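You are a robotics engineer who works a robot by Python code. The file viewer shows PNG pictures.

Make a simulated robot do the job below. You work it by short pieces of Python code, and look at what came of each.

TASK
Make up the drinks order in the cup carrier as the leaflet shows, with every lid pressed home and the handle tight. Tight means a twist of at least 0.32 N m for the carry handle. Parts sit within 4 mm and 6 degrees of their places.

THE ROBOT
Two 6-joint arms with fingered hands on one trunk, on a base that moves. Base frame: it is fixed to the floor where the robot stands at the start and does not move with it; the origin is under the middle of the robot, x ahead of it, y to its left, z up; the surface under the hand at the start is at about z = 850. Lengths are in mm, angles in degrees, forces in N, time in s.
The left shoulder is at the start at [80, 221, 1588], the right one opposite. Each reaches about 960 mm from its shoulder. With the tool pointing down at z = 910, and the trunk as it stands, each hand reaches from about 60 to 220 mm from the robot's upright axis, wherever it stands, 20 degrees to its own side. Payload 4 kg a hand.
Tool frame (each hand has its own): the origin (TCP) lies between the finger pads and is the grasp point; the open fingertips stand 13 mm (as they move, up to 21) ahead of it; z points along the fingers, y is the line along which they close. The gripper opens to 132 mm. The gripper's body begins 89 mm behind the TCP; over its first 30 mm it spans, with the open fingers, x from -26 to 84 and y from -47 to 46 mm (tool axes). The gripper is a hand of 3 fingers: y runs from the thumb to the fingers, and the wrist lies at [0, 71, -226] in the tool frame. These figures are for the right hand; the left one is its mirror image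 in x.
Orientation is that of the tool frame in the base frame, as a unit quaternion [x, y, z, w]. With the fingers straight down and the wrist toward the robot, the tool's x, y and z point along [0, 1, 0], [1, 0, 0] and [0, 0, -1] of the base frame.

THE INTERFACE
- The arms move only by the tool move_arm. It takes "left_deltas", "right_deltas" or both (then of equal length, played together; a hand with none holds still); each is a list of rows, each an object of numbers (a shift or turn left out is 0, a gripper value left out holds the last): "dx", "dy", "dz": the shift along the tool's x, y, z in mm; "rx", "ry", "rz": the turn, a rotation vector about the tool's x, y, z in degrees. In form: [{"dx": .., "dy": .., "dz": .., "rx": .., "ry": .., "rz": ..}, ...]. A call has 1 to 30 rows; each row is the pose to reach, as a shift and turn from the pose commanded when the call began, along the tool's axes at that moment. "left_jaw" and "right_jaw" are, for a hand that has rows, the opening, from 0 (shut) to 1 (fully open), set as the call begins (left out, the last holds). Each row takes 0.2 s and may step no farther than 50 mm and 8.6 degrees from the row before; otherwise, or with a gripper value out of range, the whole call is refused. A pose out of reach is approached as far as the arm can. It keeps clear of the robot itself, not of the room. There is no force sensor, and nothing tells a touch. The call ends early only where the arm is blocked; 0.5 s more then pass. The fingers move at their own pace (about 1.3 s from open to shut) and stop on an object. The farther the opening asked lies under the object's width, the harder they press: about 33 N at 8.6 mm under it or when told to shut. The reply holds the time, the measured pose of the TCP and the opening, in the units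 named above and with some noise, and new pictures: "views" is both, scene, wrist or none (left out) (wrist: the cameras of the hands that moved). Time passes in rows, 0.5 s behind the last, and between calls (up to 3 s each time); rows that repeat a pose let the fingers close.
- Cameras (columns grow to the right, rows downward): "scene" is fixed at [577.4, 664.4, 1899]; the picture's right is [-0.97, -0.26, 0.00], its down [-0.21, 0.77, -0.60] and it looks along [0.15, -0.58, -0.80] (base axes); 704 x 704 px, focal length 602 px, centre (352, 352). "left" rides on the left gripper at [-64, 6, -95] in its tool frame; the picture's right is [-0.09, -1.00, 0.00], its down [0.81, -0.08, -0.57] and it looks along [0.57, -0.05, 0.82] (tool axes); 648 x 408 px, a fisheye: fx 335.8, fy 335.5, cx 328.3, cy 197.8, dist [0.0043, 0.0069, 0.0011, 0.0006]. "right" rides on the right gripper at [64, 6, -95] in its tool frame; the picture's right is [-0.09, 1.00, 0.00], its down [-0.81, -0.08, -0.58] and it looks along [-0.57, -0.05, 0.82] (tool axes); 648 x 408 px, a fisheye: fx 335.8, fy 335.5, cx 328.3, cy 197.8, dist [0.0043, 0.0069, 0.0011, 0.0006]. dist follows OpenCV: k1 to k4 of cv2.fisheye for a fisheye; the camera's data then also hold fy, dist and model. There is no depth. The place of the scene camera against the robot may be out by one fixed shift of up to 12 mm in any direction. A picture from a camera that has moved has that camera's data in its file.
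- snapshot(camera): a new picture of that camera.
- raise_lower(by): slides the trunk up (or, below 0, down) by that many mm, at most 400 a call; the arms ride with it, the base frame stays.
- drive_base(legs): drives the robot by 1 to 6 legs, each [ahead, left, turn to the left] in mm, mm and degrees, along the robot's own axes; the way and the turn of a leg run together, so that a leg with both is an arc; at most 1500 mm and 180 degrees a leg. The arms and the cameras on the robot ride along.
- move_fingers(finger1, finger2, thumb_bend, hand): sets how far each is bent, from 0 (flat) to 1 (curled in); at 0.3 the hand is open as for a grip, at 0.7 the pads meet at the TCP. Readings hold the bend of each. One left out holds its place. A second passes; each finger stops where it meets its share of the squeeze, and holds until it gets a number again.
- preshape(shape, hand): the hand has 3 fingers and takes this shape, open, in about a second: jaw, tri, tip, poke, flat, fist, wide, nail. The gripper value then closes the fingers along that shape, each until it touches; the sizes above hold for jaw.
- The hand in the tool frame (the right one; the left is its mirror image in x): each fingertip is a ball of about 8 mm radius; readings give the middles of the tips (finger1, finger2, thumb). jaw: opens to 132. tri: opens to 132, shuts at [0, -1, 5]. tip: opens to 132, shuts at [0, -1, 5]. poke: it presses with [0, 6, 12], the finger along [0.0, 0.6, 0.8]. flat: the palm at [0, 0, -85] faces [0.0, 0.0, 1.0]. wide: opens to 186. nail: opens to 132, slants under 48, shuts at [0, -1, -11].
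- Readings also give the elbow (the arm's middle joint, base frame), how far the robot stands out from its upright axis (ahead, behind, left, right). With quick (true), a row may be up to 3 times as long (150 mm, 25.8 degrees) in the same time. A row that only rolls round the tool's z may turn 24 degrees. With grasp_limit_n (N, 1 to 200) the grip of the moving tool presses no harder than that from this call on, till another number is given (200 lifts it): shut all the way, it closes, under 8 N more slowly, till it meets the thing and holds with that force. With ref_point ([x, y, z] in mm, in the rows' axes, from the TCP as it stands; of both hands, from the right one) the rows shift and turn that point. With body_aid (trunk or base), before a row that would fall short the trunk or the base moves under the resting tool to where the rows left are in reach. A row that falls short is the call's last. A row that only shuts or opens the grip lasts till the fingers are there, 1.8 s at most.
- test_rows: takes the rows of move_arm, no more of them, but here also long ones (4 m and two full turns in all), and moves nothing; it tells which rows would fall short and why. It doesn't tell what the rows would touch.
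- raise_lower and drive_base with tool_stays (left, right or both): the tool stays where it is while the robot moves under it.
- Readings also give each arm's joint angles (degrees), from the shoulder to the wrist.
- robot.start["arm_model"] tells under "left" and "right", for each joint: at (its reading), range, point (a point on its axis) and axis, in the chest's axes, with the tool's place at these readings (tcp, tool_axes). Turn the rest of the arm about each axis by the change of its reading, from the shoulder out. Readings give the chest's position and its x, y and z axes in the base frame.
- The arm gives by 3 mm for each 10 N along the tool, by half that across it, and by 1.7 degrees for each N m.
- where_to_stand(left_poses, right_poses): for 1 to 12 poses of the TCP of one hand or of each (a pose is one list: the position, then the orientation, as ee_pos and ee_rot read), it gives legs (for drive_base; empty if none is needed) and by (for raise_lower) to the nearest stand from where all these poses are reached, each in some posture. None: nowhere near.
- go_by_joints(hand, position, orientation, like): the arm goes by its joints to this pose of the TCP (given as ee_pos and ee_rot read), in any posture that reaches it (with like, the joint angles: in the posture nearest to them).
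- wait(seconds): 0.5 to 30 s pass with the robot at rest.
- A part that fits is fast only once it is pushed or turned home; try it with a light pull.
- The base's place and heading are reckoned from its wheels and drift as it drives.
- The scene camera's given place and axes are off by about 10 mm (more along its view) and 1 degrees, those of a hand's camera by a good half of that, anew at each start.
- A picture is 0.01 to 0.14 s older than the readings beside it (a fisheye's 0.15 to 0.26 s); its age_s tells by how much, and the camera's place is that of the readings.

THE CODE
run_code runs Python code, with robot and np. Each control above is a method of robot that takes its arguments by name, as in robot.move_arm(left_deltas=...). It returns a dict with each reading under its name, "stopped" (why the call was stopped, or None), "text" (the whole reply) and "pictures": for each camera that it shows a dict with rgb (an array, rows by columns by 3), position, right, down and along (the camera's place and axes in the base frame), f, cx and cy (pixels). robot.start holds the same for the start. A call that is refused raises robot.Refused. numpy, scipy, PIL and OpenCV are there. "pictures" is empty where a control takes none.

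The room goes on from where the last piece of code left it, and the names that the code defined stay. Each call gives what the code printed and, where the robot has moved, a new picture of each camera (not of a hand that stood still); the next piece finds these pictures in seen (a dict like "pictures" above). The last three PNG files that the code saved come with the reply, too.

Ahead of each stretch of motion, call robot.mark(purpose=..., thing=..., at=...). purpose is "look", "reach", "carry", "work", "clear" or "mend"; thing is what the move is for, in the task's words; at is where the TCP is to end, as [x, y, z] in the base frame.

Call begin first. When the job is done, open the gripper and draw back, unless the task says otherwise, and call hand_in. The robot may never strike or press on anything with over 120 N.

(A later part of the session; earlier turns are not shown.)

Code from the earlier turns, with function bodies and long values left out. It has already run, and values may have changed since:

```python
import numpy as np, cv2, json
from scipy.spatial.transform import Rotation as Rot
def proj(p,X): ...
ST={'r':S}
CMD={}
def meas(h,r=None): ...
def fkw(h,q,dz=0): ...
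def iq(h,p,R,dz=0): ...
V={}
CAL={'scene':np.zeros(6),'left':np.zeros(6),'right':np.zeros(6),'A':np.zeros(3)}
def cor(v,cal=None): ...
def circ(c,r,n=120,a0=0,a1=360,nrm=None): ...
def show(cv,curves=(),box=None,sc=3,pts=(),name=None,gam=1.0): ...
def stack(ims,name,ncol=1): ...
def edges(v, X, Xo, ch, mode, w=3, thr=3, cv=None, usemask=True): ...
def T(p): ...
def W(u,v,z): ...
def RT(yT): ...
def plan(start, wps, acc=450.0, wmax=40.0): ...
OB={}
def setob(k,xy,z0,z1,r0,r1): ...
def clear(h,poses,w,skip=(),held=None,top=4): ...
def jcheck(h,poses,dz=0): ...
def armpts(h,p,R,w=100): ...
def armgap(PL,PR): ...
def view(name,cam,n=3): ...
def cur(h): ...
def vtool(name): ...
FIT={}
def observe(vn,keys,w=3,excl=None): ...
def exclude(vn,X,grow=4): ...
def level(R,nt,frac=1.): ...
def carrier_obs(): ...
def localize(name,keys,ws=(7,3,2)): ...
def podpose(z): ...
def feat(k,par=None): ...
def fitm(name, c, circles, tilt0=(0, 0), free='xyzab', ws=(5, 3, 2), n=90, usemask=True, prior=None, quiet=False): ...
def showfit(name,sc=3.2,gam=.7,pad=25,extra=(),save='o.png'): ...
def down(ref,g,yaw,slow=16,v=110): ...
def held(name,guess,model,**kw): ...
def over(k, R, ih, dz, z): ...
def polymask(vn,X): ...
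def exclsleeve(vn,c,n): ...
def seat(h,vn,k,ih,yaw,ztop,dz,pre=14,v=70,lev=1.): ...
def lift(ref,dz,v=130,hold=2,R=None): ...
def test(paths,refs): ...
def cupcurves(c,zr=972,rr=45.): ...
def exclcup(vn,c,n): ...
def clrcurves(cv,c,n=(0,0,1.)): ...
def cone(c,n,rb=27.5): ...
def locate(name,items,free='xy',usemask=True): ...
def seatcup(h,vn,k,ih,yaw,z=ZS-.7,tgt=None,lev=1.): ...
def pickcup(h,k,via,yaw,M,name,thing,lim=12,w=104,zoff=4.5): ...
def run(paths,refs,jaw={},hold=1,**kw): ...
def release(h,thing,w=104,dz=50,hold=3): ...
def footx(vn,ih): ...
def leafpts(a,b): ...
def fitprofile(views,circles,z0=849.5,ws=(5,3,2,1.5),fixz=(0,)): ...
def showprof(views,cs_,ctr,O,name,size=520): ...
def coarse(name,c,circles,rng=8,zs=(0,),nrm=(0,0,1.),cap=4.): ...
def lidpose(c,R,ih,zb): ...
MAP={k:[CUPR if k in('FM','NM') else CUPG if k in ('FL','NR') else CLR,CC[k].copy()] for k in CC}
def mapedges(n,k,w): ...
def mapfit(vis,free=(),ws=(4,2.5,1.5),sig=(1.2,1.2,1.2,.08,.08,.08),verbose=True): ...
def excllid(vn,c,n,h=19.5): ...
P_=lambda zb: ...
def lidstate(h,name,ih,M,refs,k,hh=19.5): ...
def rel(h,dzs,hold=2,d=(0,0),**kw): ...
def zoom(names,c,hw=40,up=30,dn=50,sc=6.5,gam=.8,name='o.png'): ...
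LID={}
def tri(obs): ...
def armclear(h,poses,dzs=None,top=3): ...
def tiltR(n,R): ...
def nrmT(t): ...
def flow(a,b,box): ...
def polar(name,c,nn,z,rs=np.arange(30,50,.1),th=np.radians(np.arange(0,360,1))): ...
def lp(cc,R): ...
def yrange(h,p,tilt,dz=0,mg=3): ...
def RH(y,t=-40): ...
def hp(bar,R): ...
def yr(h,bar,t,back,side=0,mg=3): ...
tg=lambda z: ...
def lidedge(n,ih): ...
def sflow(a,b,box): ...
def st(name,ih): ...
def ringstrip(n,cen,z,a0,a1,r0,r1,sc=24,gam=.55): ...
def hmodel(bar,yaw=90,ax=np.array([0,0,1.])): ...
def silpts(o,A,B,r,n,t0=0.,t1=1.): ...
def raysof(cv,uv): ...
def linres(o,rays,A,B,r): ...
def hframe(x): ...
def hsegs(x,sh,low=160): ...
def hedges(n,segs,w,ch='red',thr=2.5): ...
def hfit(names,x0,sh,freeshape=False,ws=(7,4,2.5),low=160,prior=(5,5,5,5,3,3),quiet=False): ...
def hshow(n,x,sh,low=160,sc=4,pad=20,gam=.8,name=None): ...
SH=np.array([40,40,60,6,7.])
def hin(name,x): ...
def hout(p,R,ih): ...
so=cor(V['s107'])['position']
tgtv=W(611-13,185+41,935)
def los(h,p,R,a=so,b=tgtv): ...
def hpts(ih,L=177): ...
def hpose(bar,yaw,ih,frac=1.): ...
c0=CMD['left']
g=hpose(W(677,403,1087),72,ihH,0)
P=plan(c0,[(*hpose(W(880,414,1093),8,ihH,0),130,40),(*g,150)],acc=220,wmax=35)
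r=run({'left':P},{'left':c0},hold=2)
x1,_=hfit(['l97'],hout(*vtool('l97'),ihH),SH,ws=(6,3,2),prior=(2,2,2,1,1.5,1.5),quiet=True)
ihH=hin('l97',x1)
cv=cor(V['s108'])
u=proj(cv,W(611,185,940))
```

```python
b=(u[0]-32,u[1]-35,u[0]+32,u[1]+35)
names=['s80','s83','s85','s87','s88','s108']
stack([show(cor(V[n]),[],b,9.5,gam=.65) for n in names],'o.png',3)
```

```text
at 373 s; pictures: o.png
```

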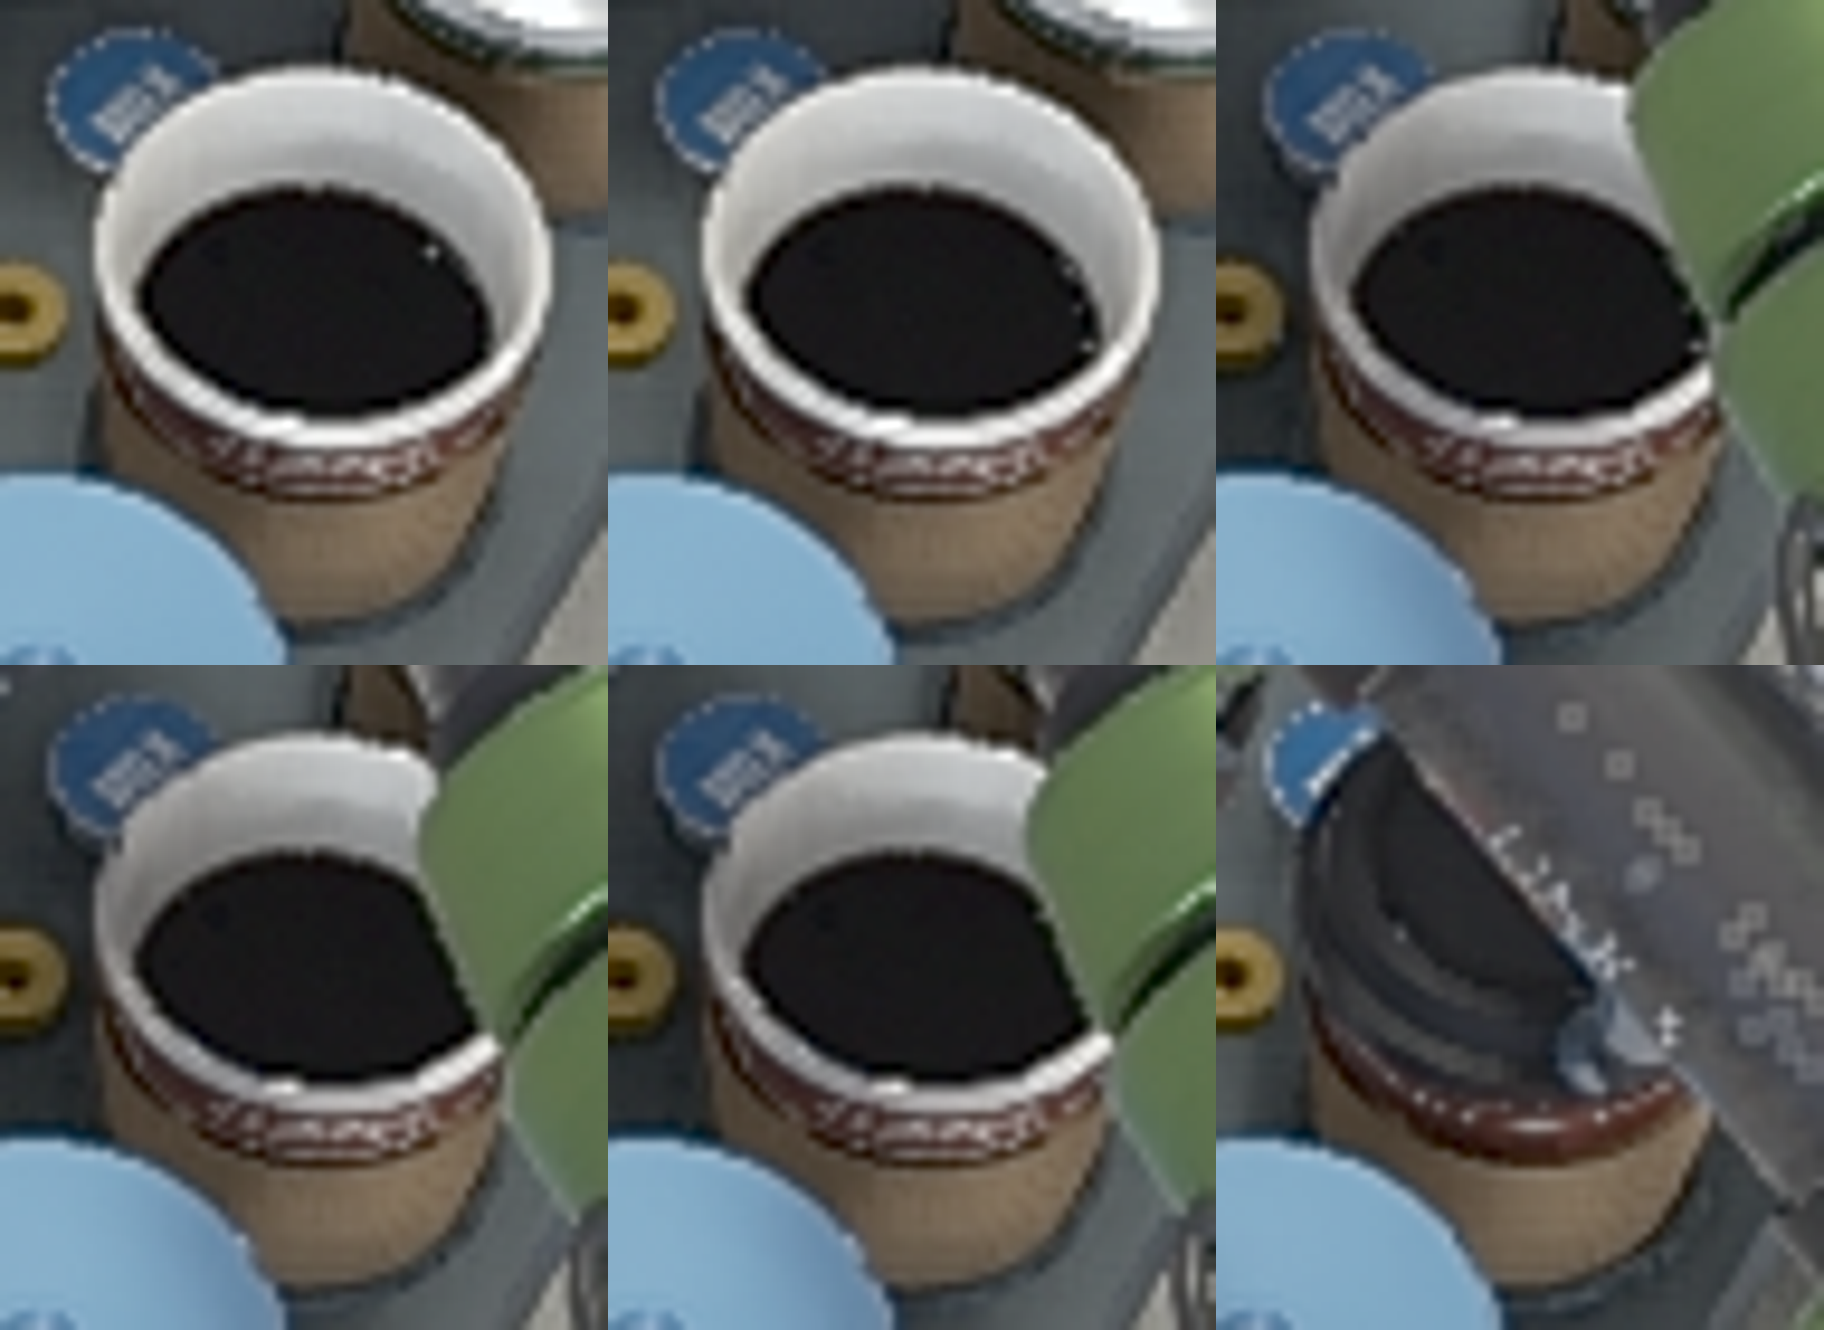

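```python
for k in ('lFL','lNL','lFR','lNR','lFM'): print(k,T(MAP[k][1]))
NUT=MAP['nut'][1].copy()
Lsweep=[hpose(NUT+[0,0,170],y,ihH,0) for y in range(130,-201,-15)]
for y in (130,150,165,180):
    for (vc,z) in ((-100,950),(-115,950),(-115,975),(-140,960)):
        R=RT(y); p=W(677,vc,z+95)-R@np.array([64,6,-95.])
        try: print(y,vc,z,T(p).round(),jcheck('right',[(p,R)]),'gap',armgap(Lsweep,[(p,R)]),clear('right',[(p,R)],100,top=2))
        except Exception as e: print(y,vc,z,'x')
```

```text
lFL [744.06 299.96 963.56]
lNL [610.9  300.76 962.53]
lFR [743.36  68.52 963.2 ]
lNR [610.35  69.74 964.38]
lFM [743.35 183.72 962.88]
130 -100 950 [730. -63. 950.] margin 43 maxstep 52 elbow z 1215 q [  -9.  -14.    0.  104.  -36.  -71. -114.] gap 5 {'cFR': 32, 'carrier': 51}
130 -115 950 [730. -78. 950.] margin 43 maxstep 55 elbow z 1216 q [  -6.  -15.    0.  104.  -35.  -69. -116.] gap 19 {'cFR': 45, 'carrier': 57}
130 -115 975 [730. -78. 975.] margin 38 maxstep 55 elbow z 1216 q [  -6.  -15.    0.  109.  -34.  -72. -119.] gap 15 {'cFR': 46, 'cNR': 73}
130 -140 960 [ 730. -103.  960.] margin 41 maxstep 60 elbow z 1216 q [  -1.  -15.    0.  106.  -33.  -68. -122.] gap 41 {'cFR': 68, 'carrier': 80}
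150 -100 950 [714. -48. 950.] margin 39 maxstep 52 elbow z 1221 q [ -10.  -19.    0.  108.  -29.  -60. -131.] gap 8 {'cNR': 40, 'slNR': 44}
150 -115 950 [714. -63. 950.] margin 37 maxstep 55 elbow z 1222 q [  -6.  -20.    0.  108.  -27.  -58. -135.] gap 22 {'cNR': 52, 'carrier': 56}
150 -115 975 [714. -63. 975.] margin 34 maxstep 55 elbow z 1222 q [  -6.  -20.    0.  113.  -26.  -62. -137.] gap 18 {'cNR': 51, 'cFR': 61}
150 -140 960 [714. -88. 960.] margin 30 maxstep 61 elbow z 1223 q [  -1.  -20.    0.  110.  -24.  -57. -142.] gap 44 {'cNR': 73, 'carrier': 78}
165 -100 950 [699. -40. 950.] margin 23 maxstep 58 elbow z 1227 q [  -9.  -23.    0.  110.  -19.  -52. -149.] gap 21 {'cNR': 32, 'slNR': 36}
165 -115 950 [699. -55. 950.] margin 19 maxstep 63 elbow z 1228 q [  -5.  -23.    0.  111.  -17.  -51. -153.] gap 35 {'cNR': 46, 'slNR': 50}
165 -115 975 [699. -55. 975.] margin 17 maxstep 64 elbow z 1229 q [  -5.  -24.    0.  115.  -16.  -55. -155.] gap 32 {'cNR': 46, 'slNR': 55}
165 -140 960 [699. -80. 960.] margin 10 maxstep 71 elbow z 1229 q [   1.  -23.    0.  112.  -12.  -51. -162.] gap 57 {'cNR': 69, 'slNR': 74}
180 -100 950 [683. -36. 950.] margin 0 maxstep 81 elbow z 1234 q [  -5.  -26.    0.  112.   -5.  -47. -172.] gap 39 {'cNR': 36, 'slNR': 41}
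180 -115 950 [683. -51. 950.] margin -5 maxstep 87 elbow z 1234 q [  -1.  -26.    0.  112.   -2.  -47. -177.] gap 53 {'cNR': 51, 'slNR': 55}
180 -115 975 [683. -51. 975.] margin -6 maxstep 87 elbow z 1235 q [  -1.  -27.    0.  117.   -2.  -51. -178.] gap 50 {'cNR': 52, 'slNR': 60}
180 -140 960 [683. -76. 960.] margin -12 maxstep 147 elbow z 1235 q [   6.  -26.    0.  114. -176.   48.   -7.] gap 75 {'cNR': 76, 'slNR': 81}
at 373 s; pictures: none, as the robot has not moved
```

```python
h='right'
robot.mark(purpose='carry',thing='black lid',at=list(map(float,CMD[h][0]+[0,0,-9.3])))
c1=(CMD[h][0]+W(-.5,-.2,-9.3),CMD[h][1])
R=RT(160); pk=(W(677,-130,1055)-R@np.array([64,6,-95.]),R)
Pp=[c1]*3+plan(c1,[(c1[0]+[0,0,42],c1[1],120,18),(W(700,-25,1024),158,200,35),(*pk,130)],acc=400,wmax=35)
setob('cNM',W(610.8,184.4,0),855,984,34,48)
print(T(pk[0]),len(Pp),jcheck(h,Pp),test({h:Pp},{h:c1}) if False else '',clear(h,Pp[5:],100),armgap([CMD['left']],Pp),armgap(Lsweep,[pk]))
t=test({h:[c1]+Pp},{h:CMD[h]}); print(t); assert t=='ok'
r=rel(h,[-5,-9.3],hold=1,d=(-.5,-.2))
robot.mark(purpose='clear',thing='black lid',at=list(map(float,pk[0])))
r=run({h:Pp},{h:CMD[h]},jaw={h:100},hold=2,check=False)
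view('r107','right',n=5); view('s109','scene',n=6)
LID['NM']=W(610.8,184.4,963.2)
```

```text
[704.53 -71.91 960.  ] 16 margin 14 maxstep 10 elbow z 1212 q [  -2.  -22.    0.  112.  -18.  -53. -151.]  {'cNR': 25, 'cNM': 29, 'cFR': 34, 'cFM': 45} 17 42
ok
t=373.8 right: T[612.59 184.09 984.53] err [-0.23 -0.86 -0.49] yawT 146.9 tilt [0.07 0.58] grip 72.4 chestz 1587.8
t=378.4 right: T[703.03 -71.56 959.16] err [-1.5   0.35 -0.84] yawT 160.1 tilt [0.04 0.  ] grip 98.3 chestz 1587.8
at 378 s; pictures: scene, right
```

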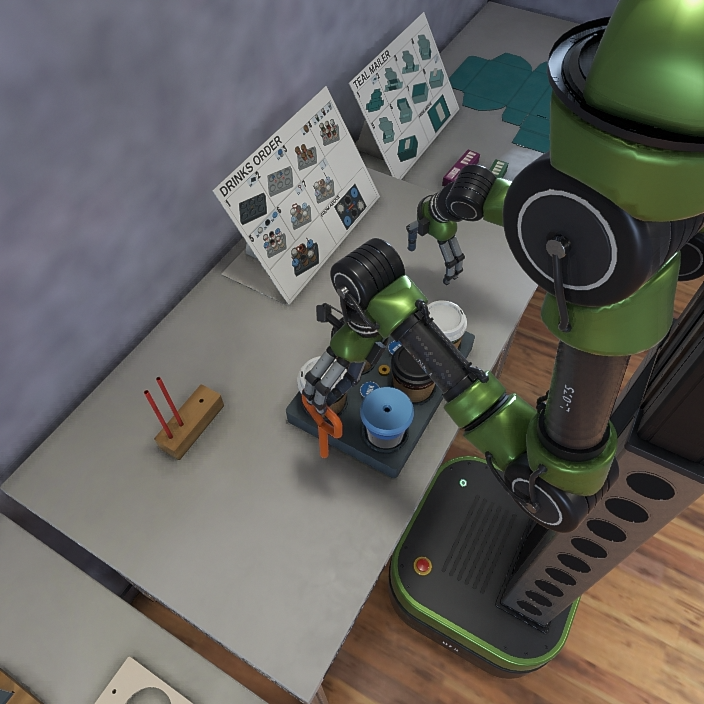

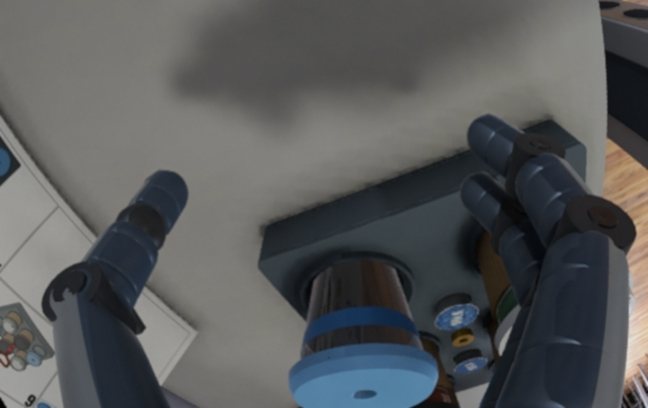

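```python
view('l98','left',n=5)
x1,_=hfit(['l98'],hout(*vtool('l98'),ihH),SH,ws=(4,2.5,2),prior=(2,2,2,1,1.5,1.5),quiet=True); ihH=hin('l98',x1)
print(T(x1[:3]),x1[3:],ihH,ST['r']['left_fingertips'])
def stemcurves(x,Ls=165.5,L=176):
    c,e,ax=hframe(x); n_=np.cross(e,ax); t=np.linspace(0,6.283,40)[:,None]
    return [c-ax*Ls+7*(e*np.cos(t)+n_*np.sin(t)),c-ax*L+3*(e*np.cos(t)+n_*np.sin(t))]
ims=[]
for n,hw,sc in (('l98',22,14),('s109',16,19),('r107',30,10)):
    cv=cor(V[n]); sc_=stemcurves(x1); u=proj(cv,sc_[0].mean(0)); print(n,u)
    u=np.minimum(u,[cv['rgb'].shape[1]-hw,cv['rgb'].shape[0]-hw])
    ims+= [show(cv,[],(u[0]-hw,u[1]-hw,u[0]+hw,u[1]+hw),sc,gam=.7),show(cv,sc_,(u[0]-hw,u[1]-hw,u[0]+hw,u[1]+hw),sc,gam=.7)]
stack(ims[0::2]+ims[1::2],'o.png',3)
```

```text
[ 676.46  402.31 1085.68] [160.9    1.58  -0.87] (array([0.62, 0.44, 5.4 ]), array([1.  , 0.01, 0.01]), array([ 0.  ,  0.62, -0.78])) [[-12.1, 12.1, 5.4], [11.8, 10.3, 4.8], [0.0, -12.1, 3.7]]
l98 [463.03  99.14]
s109 [323.78 453.26]
r107 [481.38 414.67]
at 378 s; pictures: o.png
```

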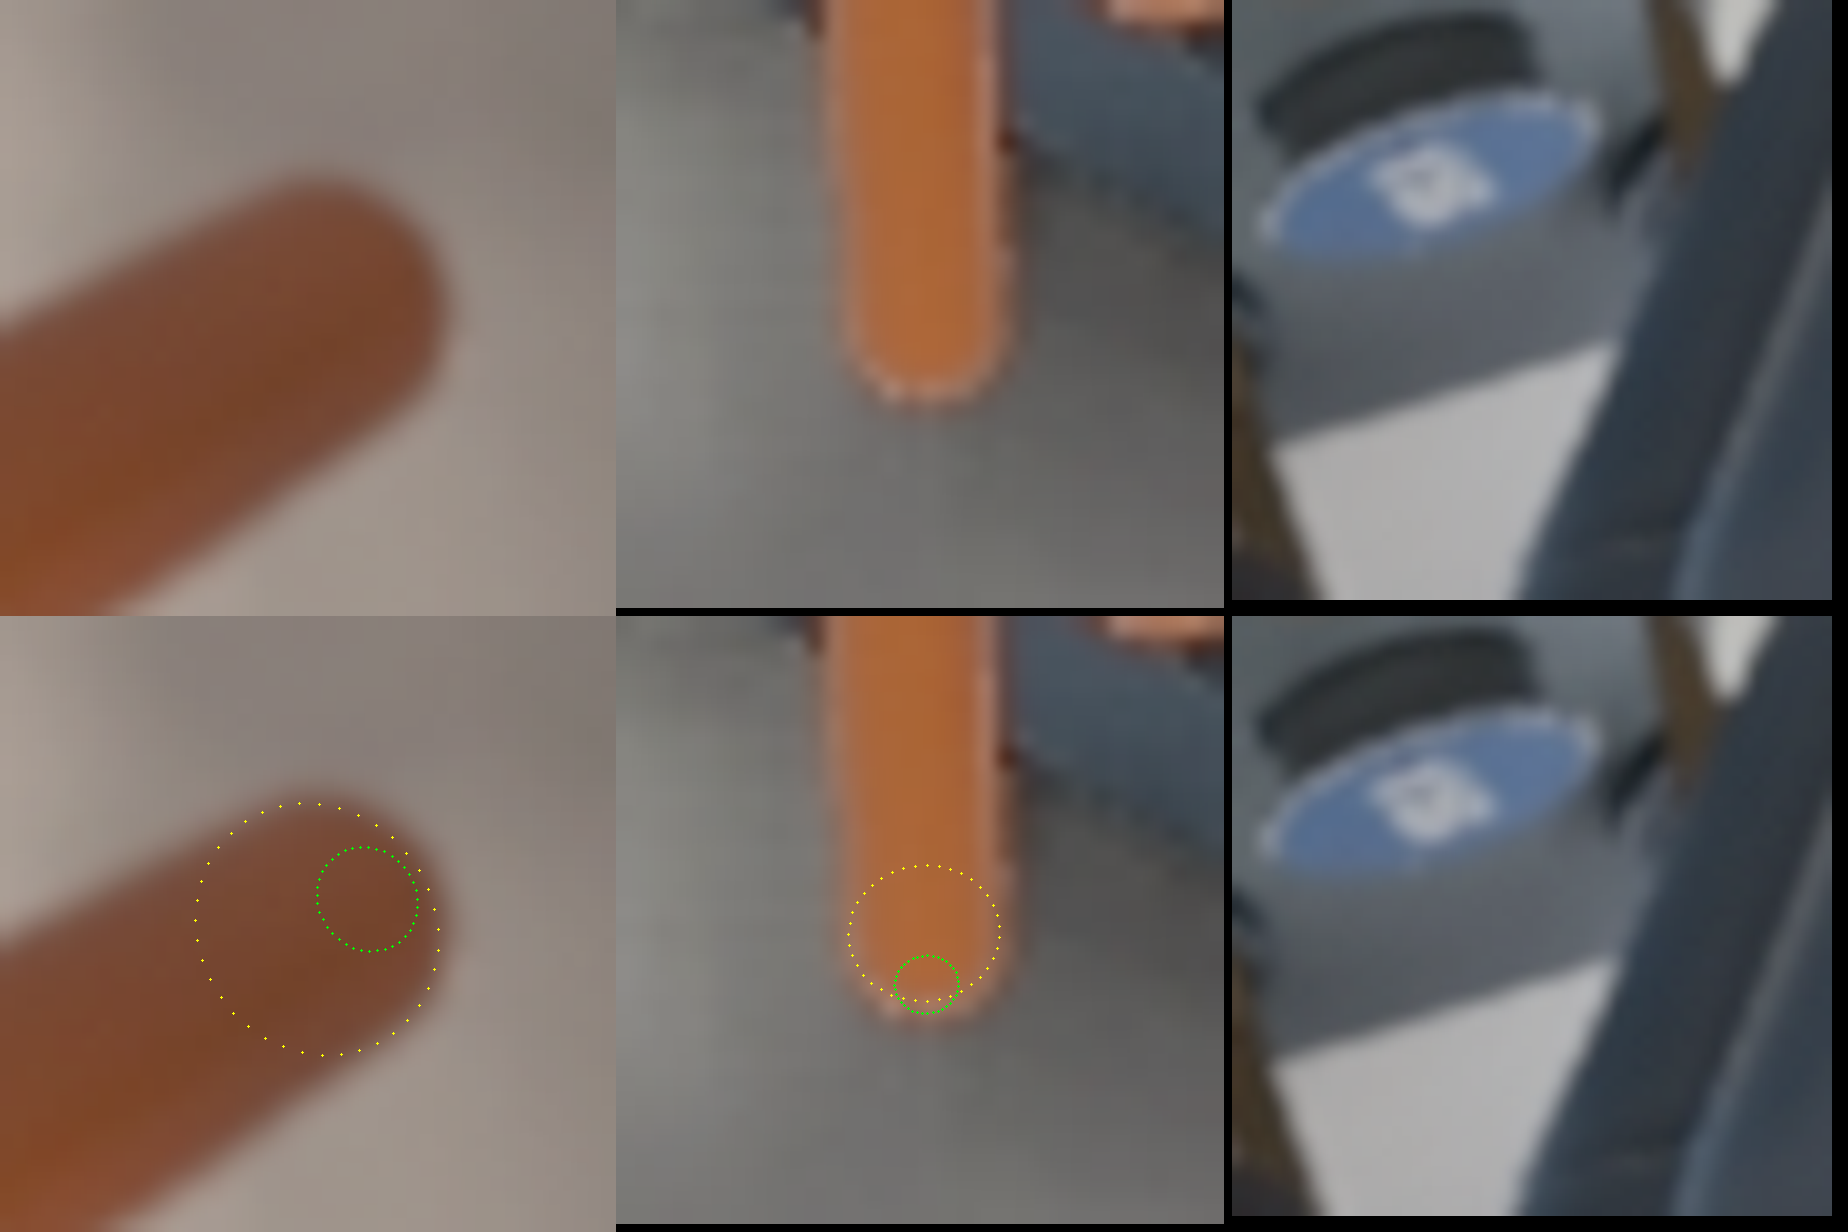

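```python
xs,_=hfit(['s107'],hout(*vtool('l96'),hin('l96',hfit(['l96'],hout(*vtool('l96'),ihH),SH,ws=(6,3,2),prior=(2,2,2,1,1.5,1.5),quiet=True)[0])),SH,ws=(2.5,2),prior=(2,2,2,1,1,1),quiet=True)
print(T(xs[:3]),xs[3:])
cv=cor(V['s107']); u=proj(cv,stemcurves(xs)[0].mean(0)); hw=14
a_=[show(cv,c_,(u[0]-hw,u[1]-hw,u[0]+hw,u[1]+hw),22,gam=.7) for c_ in ([],stemcurves(xs,166,176),stemcurves(xs,168,180))]
stack(a_,'o.png',3)
for v in (330,241,184):
    for y in (75,100,130):
        print(v,y,[jcheck('left',[hpose(W(676.6,v,z),y,ihH,1)]).split(' maxstep')[0] for z in (1088,1093,1098)],jcheck('left',[hpose(W(676.6,v,1090),y,ihH,1)]).split('q')[1])
```

```text
[ 952.25  420.28 1103.09] [89.92  0.48  1.99]
330 75 ['margin 2', 'margin 1', 'margin 0']  [ -29.  -12.    0.  125.    2. -113.  104.]
330 100 ['margin 2', 'margin 2', 'margin 1']  [ -26.   -6.    0.  120.    2. -113.  126.]
330 130 ['margin 3', 'margin 2', 'margin 1']  [ -20.   -2.    0.  115.    1. -112.  150.]
241 75 ['margin 2', 'margin 1', 'margin 0']  [ -42.   -4.    0.  117.    2. -113.  117.]
241 100 ['margin 3', 'margin 2', 'margin 1']  [ -38.    1.    0.  112.    1. -112.  138.]
241 130 ['margin 4', 'margin 3', 'margin 2']  [ -33.    4.    0.  109.    1. -111.  162.]
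184 75 ['margin 3', 'margin 2', 'margin 1']  [ -49.    2.    0.  111.    2. -112.  124.]
184 100 ['margin 4', 'margin 3', 'margin 3']  [ -45.    6.    0.  106.    1. -111.  145.]
184 130 ['margin 3', 'margin 3', 'margin 3']  [ -39.    9.    0.  103.    1. -110.  169.]
at 378 s; pictures: o.png
```

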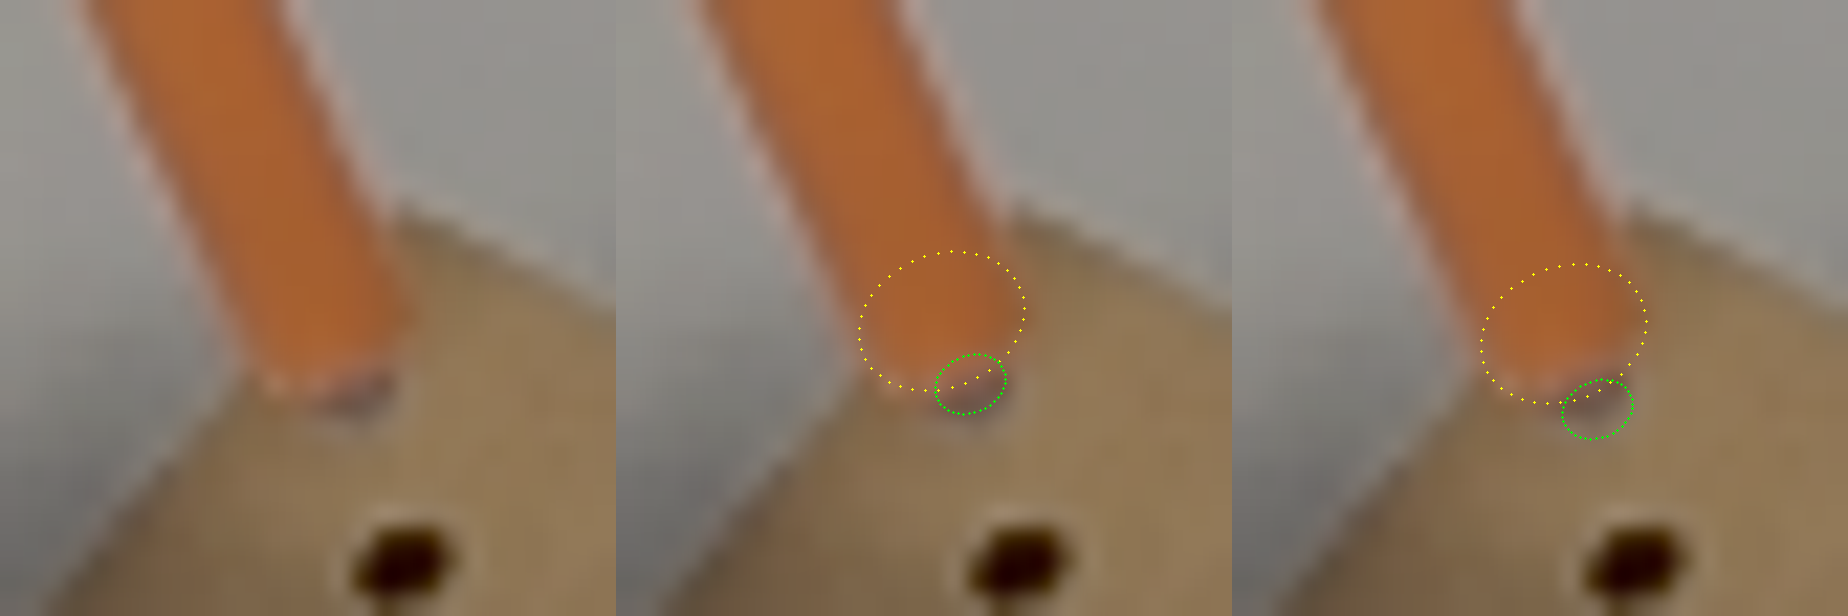

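```python
h='left'; c0=CMD[h]
Y0=127
g=hpose(NUT+[0,0,177+8],Y0,ihH,1)
P=plan(c0,[(*hpose(W(677.2,345,1091.5),92,ihH,1),80,20),(*hpose(W(676.8,200,1093),Y0-2,ihH,1),85,12),(*g,45)],acc=150,wmax=28)
print(len(P),jcheck(h,P),clear(h,P,11,held=hpts(ihH),top=6),armgap(P,[CMD['right']]))
robot.mark(purpose='carry',thing='carry handle',at=list(map(float,g[0]-[0,0,10])))
r=run({h:P},{h:c0},hold=3)
view('l99','left',n=5); view('s110','scene',n=6); view('r108','right',n=6)
x1,_=hfit(['l99'],hout(*vtool('l99'),ihH),SH,ws=(6,3,2),prior=(2,2,2,1,1.5,1.5),quiet=True); ihH=hin('l99',x1)
print(T(x1[:3]),x1[3:],ihH,r['left_fingertips'])
def nutpics(x,names,Ls=167,L=177,save='o.png'):
    ims=[]
    for n in names:
        hw={'l':26,'s':16,'r':22}[n[0]]; sc=600/(2*hw); cv=cor(V[n]); u=proj(cv,NUT+[0,0,6]); b=(u[0]-hw,u[1]-hw,u[0]+hw,u[1]+hw)
        ims+=[show(cv,[],b,sc,gam=.6),show(cv,stemcurves(x,Ls,L)+[circ(NUT,11,60),circ(NUT,3.3,24)],b,sc,gam=.6)]
    stack(ims[0::2]+ims[1::2],save,len(names))
nutpics(x1,['l99','s110','r108'])
```

```text
17 margin 2 maxstep 8 elbow z 1211 q [ -40.    9.    0.  102.    1. -109.  166.] {'nut': 9, 'cFM': 11, 'cNM': 11, 'M1': 11, 'cNL': 12, 'cFL': 12} 88
t=383.2 left: T[ 679.22  180.52 1087.25] err [-0.07 -0.67 -0.25] yawT 127.1 tilt [-21.46  28.53] grip 8.8 chestz 1588.4
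[ 677.82  183.3  1084.79] [-144.41    0.71   -0.67] (array([-0.55,  0.86,  3.84]), array([1.  , 0.01, 0.03]), array([ 0.01,  0.62, -0.79])) [[-12.1, 12.1, 5.4], [12.4, 11.8, 4.6], [0.0, -12.1, 3.7]]
at 383 s; pictures: scene, left, o.png
```

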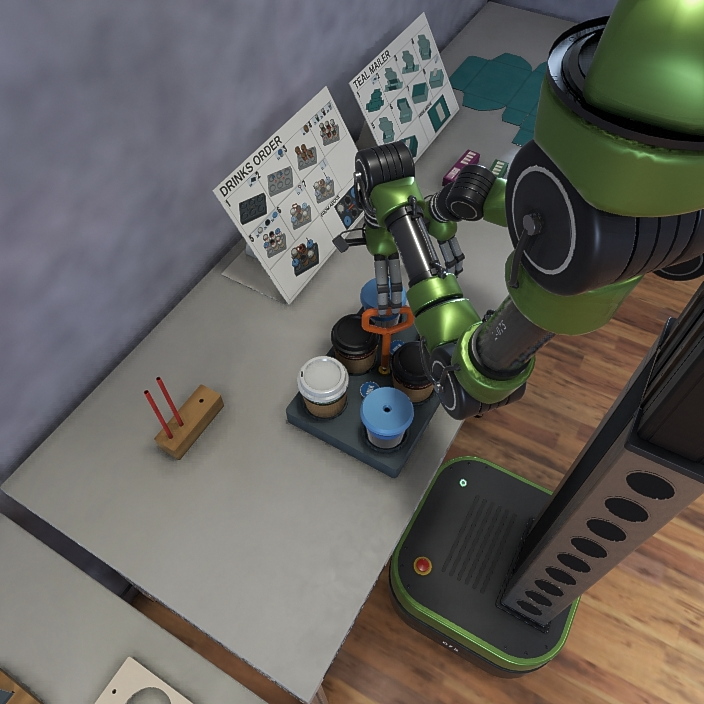

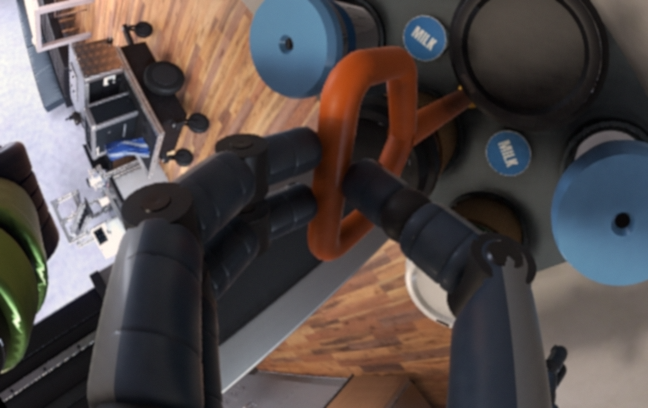

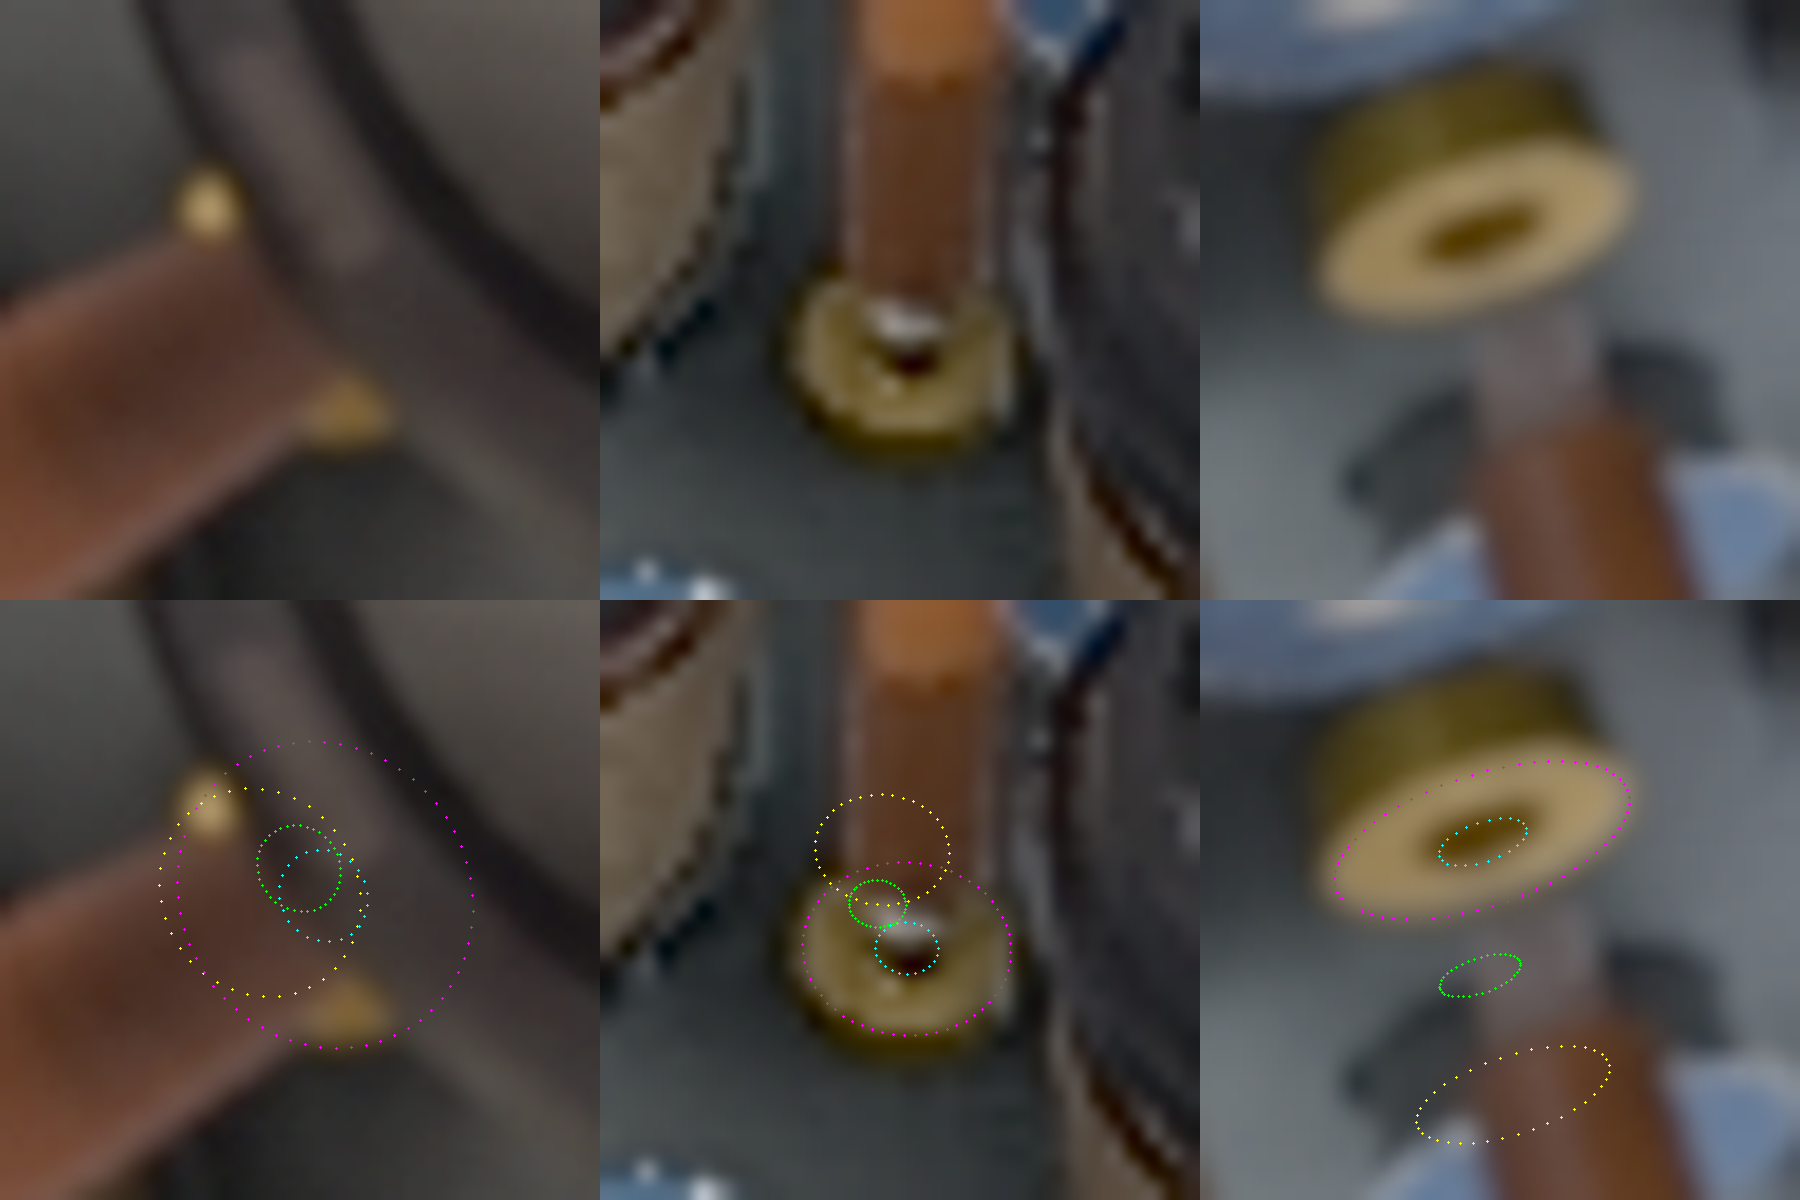

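```python
V['l99']['excl']=None
mapfit({'l99':['m1','m2','lFM','lNL','lFR']},ws=(3,2,1.5))
mapfit({'r108':['nut','m2','lFR']},ws=(3,2,1.5))
def hedges(n,segs,w,ch='red',thr=2.5):
    v=V[n]; cv=cor(v); o=cv['position']; out=[]
    for i,(A,B,r,t0,t1) in enumerate(segs):
        if n[0]=='l' and i==5: t1=HT1
        if n[0]=='r':
            if i!=5: continue
            t0,t1=.55,1.0
        L=np.linalg.norm(np.subtract(*proj(cv,np.array([A,B]))))*(t1-t0); npt=int(np.clip(L/2.5,5,40))
        for X,s in silpts(o,A,B,r,npt,t0,t1):
            uv,idx=edges(v,X,X+s*.5,ch,-1,w,thr,cv)
            if len(uv)<3: continue
            ry=raysof(cv,uv); ok=np.ones(len(uv),bool)
            for j,(A2,B2,r2,*_) in enumerate(segs):
                if j!=i:
                    Q=np.linspace(A2,B2,40)-o; dist=np.linalg.norm(np.cross(Q[None],ry[:,None]),axis=2).min(1); ok&=dist>r2+1.5
            if ok.sum()>=3: out.append((n,i,uv[ok],ry[ok],o,cv['f']/np.linalg.norm(X.mean(0)-o)))
    return out
HT1=.7
xa=x1.copy(); xa[4:]=[0,0]
xa,_=hfit(['l99'],xa,SH,ws=(6,3,2),prior=(3,3,3,2,2,2))
xb,_=hfit(['l99','s110','r108'],xa,SH,ws=(4,3,2),prior=(3,3,3,2,2,2))
for x in (xa,xb):
    c,e,ax=hframe(x); print('tip-nut',T(c-178*ax-NUT),hin('l99',x))
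stack([hshow('l99',xb,SH,sc=4),hshow('s110',xb,SH,sc=9),show(cor(V['r108']),stemcurves(xb,167,178),(435,320,505,408),10,[o[2] for o in FIT['O'] if o[0]=='r108'],gam=.7)],'o.png',3)
```

```text
l99 [-0.68  0.72  1.85] [ 0.07 -0.1  -0.21] [('m1', 33, 0.63), ('m2', 33, 0.09), ('lFM', 39, 0.39), ('lFM', 57, 0.22), ('lFM', 27, 0.14), ('lNL', 19, 0.17), ('lNL', 29, 0.09), ('lNL', 20, 0.2), ('lFR', 20, 0.29), ('lFR', 15, 0.19), ('lFR', 14, 0.31), ('lFR', 10, 0.16)]
r108 [ 0.85 -1.85  0.95] [ 0.01 -0.11 -0.02] [('nut', 10, 0.14), ('m2', 32, 0.15), ('lFR', 34, 0.09), ('lFR', 8, 0.22), ('lFR', 17, 0.18)]
bar [ 678.24  183.05 1088.68] yaw -145.54 lean [-0.95 -1.06] shape [40. 40. 60.  6.  7.] [('l99', 0, 17, 0.22), ('l99', 1, 7, 0.03), ('l99', 2, 3, -0.6), ('l99', 2, 9, -0.1), ('l99', 3, 8, 0.79), ('l99', 3, 10, 0.42), ('l99', 5, 10, 0.34), ('l99', 5, 15, 0.31)]
bar [ 676.81  184.12 1085.45] yaw -144.36 lean [ 0.26 -0.49] shape [40. 40. 60.  6.  7.] [('l99', 0, 17, -0.31), ('l99', 0, 3, -0.07), ('l99', 1, 8, 0.48), ('l99', 1, 3, 1.73), ('l99', 2, 4, 1.5), ('l99', 2, 8, 0.7), ('l99', 3, 10, -0.45), ('l99', 3, 11, -0.84), ('l99', 5, 10, 1.46), ('l99', 5, 14, 0.41), ('s110', 0, 6, -0.98), ('s110', 1, 4, -0.37), ('s110', 1, 5, 1.44), ('s110', 2, 5, 0.47), ('s110', 2, 5, -0.41), ('s110', 3, 5, 0.11), ('s110', 3, 5, -0.29), ('s110', 4, 5, 1.33), ('s110', 4, 5, -0.99), ('s110', 5, 10, 0.91), ('s110', 5, 10, 0.92), ('r108', 5, 9, -1.03), ('r108', 5, 8, -0.22)]
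tip-nut [ 4.65  2.57 12.19] (array([-0.95,  1.25,  1.42]), array([1.  , 0.02, 0.05]), array([ 0.03,  0.62, -0.79]))
tip-nut [-0.57  1.88  8.91] (array([-0.45,  0.59,  5.02]), array([1.  , 0.02, 0.02]), array([ 0.  ,  0.61, -0.79]))
at 383 s; pictures: none, as the robot has not moved
```

```python
def stemcurves(x,Ls=167,L=177,rs=4):
    c,e,ax=hframe(x); n_=np.cross(e,ax); t=np.linspace(0,6.283,40)[:,None]
    return [c-ax*Ls+7*(e*np.cos(t)+n_*np.sin(t)),c-ax*L+rs*(e*np.cos(t)+n_*np.sin(t))]
def axstrip(n,x,z0=150,z1=200,hw=14,sc=14,gam=.6):
    # picture resampled on the plane through the stem axis that faces the camera
    cv=cor(V[n]); c,e,ax=hframe(x); w=c-ax*175-cv['position']; s=np.cross(w,ax); s/=np.linalg.norm(s)
    A,Z=np.meshgrid(np.linspace(-hw,hw,2*hw*sc),np.linspace(z0,z1,(z1-z0)*sc)); X=(c-Z[...,None]*ax+A[...,None]*s).reshape(-1,3)
    uv=proj(cv,X).reshape(*A.shape,2).astype(np.float32); f=cv2.remap(V[n]['f32'].astype(np.float32),uv[...,0],uv[...,1],cv2.INTER_CUBIC)
    im=(255*(np.clip(f,0,255)/255)**gam).astype(np.uint8)
    for z in range(z0,z1,5): cv2.putText(im,str(z),(0,(z-z0)*sc+5),0,.5,(255,255,0),1); cv2.line(im,(hw*sc-4,(z-z0)*sc),(hw*sc+4,(z-z0)*sc),(255,255,0),1)
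    el=np.degrees(np.arcsin(-w[2]/np.linalg.norm(w))); return im,f,el,T(w/np.linalg.norm(w[:2]))[:2],T(s)[:2]
ims=[]
for n in ('r108','s110','l99'):
    im,f,el,dirh,s=axstrip(n,xb,150,210); ims.append(im); print(n,'elev',round(el,1),'dir',dirh,'right',s)
    prof=f[:,14*14-20:14*14+20].mean(1); print(np.c_[np.arange(156,196,2),prof[(np.arange(156,196,2)-150)*14].round()].astype(int).tolist())
stack(ims,'o.png',3); print(T(xb[:3])[2]-NUT[2])
```

```text
r108 elev 24.3 dir [-0.  1.] right [ 1. -0.]
[[156, 57, 30, 19], [158, 56, 29, 18], [160, 54, 28, 18], [162, 52, 28, 18], [164, 52, 29, 20], [166, 53, 29, 19], [168, 55, 30, 19], [170, 51, 29, 21], [172, 49, 36, 33], [174, 51, 44, 43], [176, 55, 48, 48], [178, 51, 45, 46], [180, 46, 42, 42], [182, 56, 48, 38], [184, 95, 79, 52], [186, 77, 58, 29], [188, 43, 25, 0], [190, 74, 54, 23], [192, 115, 92, 53], [194, 83, 65, 30]]
s110 elev 56.0 dir [ 0.43 -0.9 ] right [-0.9  -0.43]
[[156, 41, 19, 8], [158, 41, 18, 8], [160, 40, 18, 8], [162, 40, 18, 7], [164, 40, 18, 8], [166, 40, 18, 8], [168, 38, 18, 8], [170, 35, 16, 7], [172, 29, 12, 4], [174, 33, 19, 11], [176, 46, 34, 28], [178, 75, 66, 61], [180, 91, 85, 79], [182, 64, 58, 50], [184, 25, 18, 10], [186, 9, 2, -2], [188, 20, 10, 1], [190, 52, 39, 16], [192, 72, 55, 23], [194, 72, 55, 22]]
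l99 elev 71.4 dir [-0.99  0.11] right [0.08 1.  ]
[[156, 33, 16, 11], [158, 33, 17, 11], [160, 34, 17, 12], [162, 35, 17, 12], [164, 35, 18, 12], [166, 35, 18, 12], [168, 35, 18, 13], [170, 35, 18, 13], [172, 34, 19, 14], [174, 33, 18, 14], [176, 29, 17, 13], [178, 24, 14, 11], [180, 20, 12, 10], [182, 18, 12, 10], [184, 18, 12, 11], [186, 20, 15, 13], [188, 23, 18, 16], [190, 28, 21, 19], [192, 33, 26, 23], [194, 37, 29, 27]]
186.89749739545869
at 383 s; pictures: o.png
```

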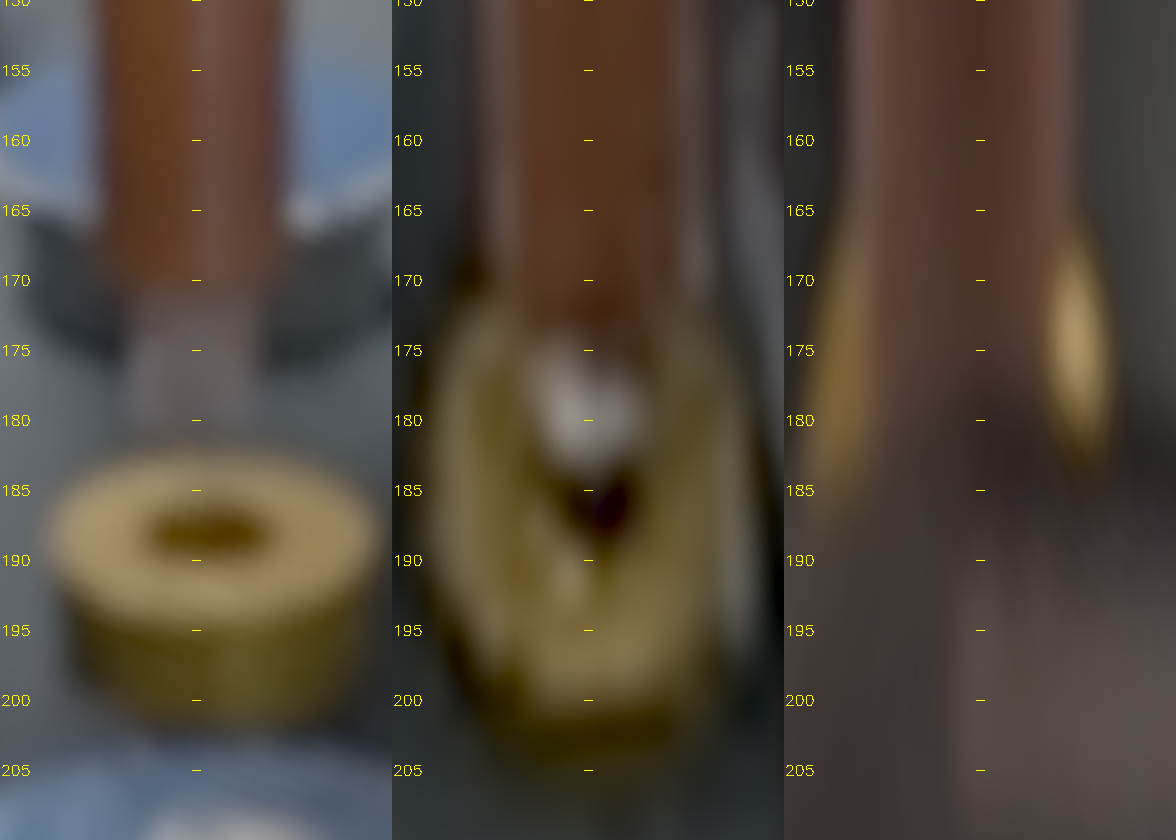

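```python
LS,LT=167.3,179.3
# true handle pose at the hover (bar from the joint fit, tip from the strips)
tip=NUT+W(-0.9,0.35,7.6); ax=xb[:3]-tip; ax/=np.linalg.norm(ax)
p,R=vtool('l99'); c,e,_=hframe(xb); e=e-ax*(e@ax); e/=np.linalg.norm(e)
ihH=(R.T@(c-p),R.T@e,R.T@ax); print(ihH,T(p-CMD['left'][0]))
c0=CMD['left']; d=W(0.85,-0.35,0)
P=[(c0[0]+d*t+[0,0,z],c0[1]) for t,z in ((.8,-2),(1,-5),(1,-8),(1,-11),(1,-13.5))]
robot.mark(purpose='carry',thing='carry handle',at=list(map(float,P[-1][0])))
r=run({'left':P},{'left':c0},hold=2,check=False)
def look(k,refs=('m1','m2','lFM','lNL','lFR','lNR','lFL'),pics=True):
    global xh
    ln,sn,rn='l%d'%k,'s%d'%(k+100),'r%d'%(k+100)
    view(ln,'left',n=5); view(sn,'scene',n=6); view(rn,'right',n=6)
    V[rn]['position'],V[rn]['R']=V['r108']['position'],V['r108']['R']; CAL[rn]=CAL['r108'].copy()
    mapfit({rn:['nut','m2','lFR']},ws=(2,1.5),verbose=False)
    mapfit({ln:[k_ for k_ in refs if k_!='m1']},ws=(3,2,1.5),verbose=False)
    p,R=vtool(ln); x=hout(p,R,ihH); pc,Rc=CMD['left']
    print(ln,'tcp-cmd',T(p-pc),'rot-cmd',T(np.degrees(Rot.from_matrix(R@Rc.T).as_rotvec())),'read rot',T(np.degrees(Rot.from_matrix(meas('left')[1]@Rc.T).as_rotvec())),'bar if rigid',T(x[:3]-NUT),ST['r']['left_fingertips'],ST['r']['left_grip_width'])
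    xv=np.r_[NUT+[0,0,186.9],0,0,0]
    ims=[axstrip(rn,xv,160,205)[0],axstrip(sn,xv,160,205)[0],show(cor(V[ln]),[],(280,30,520,280),2.52,gam=.7)]
    if pics: stack(ims,'o.png',3)
    return x
print(V['r108'].keys())
x=look(100)
```

```text
(array([-0.45,  0.59,  5.02]), array([1.  , 0.02, 0.01]), array([-0.  ,  0.62, -0.79])) [-0.68 -0.19  1.52]
t=384.6 left: T[ 680.41  179.42 1073.36] err [ 0.28 -1.42 -0.65] yawT 127.2 tilt [-21.39  28.49] grip 8.8 chestz 1588.4
dict_keys(['position', 'right', 'down', 'along', 'f', 'cx', 'cy', 'fy', 'dist', 'model', 'age_s', 'rgb', 'f32', 'cam', 'stand', 'name', 'tool', 'tips', 'tool_read', 'avg', '_R', '_m'])
Traceback (most recent call last):
  File "code229", line 24, in <module>
    x=look(100)
  File "code229", line 14, in look
    V[rn]['position'],V[rn]['R']=V['r108']['position'],V['r108']['R']; CAL[rn]=CAL['r108'].copy()
                                                       ~~~~~~~~~^^^^^
KeyError: 'R'
at 385 s; pictures: scene, left
```

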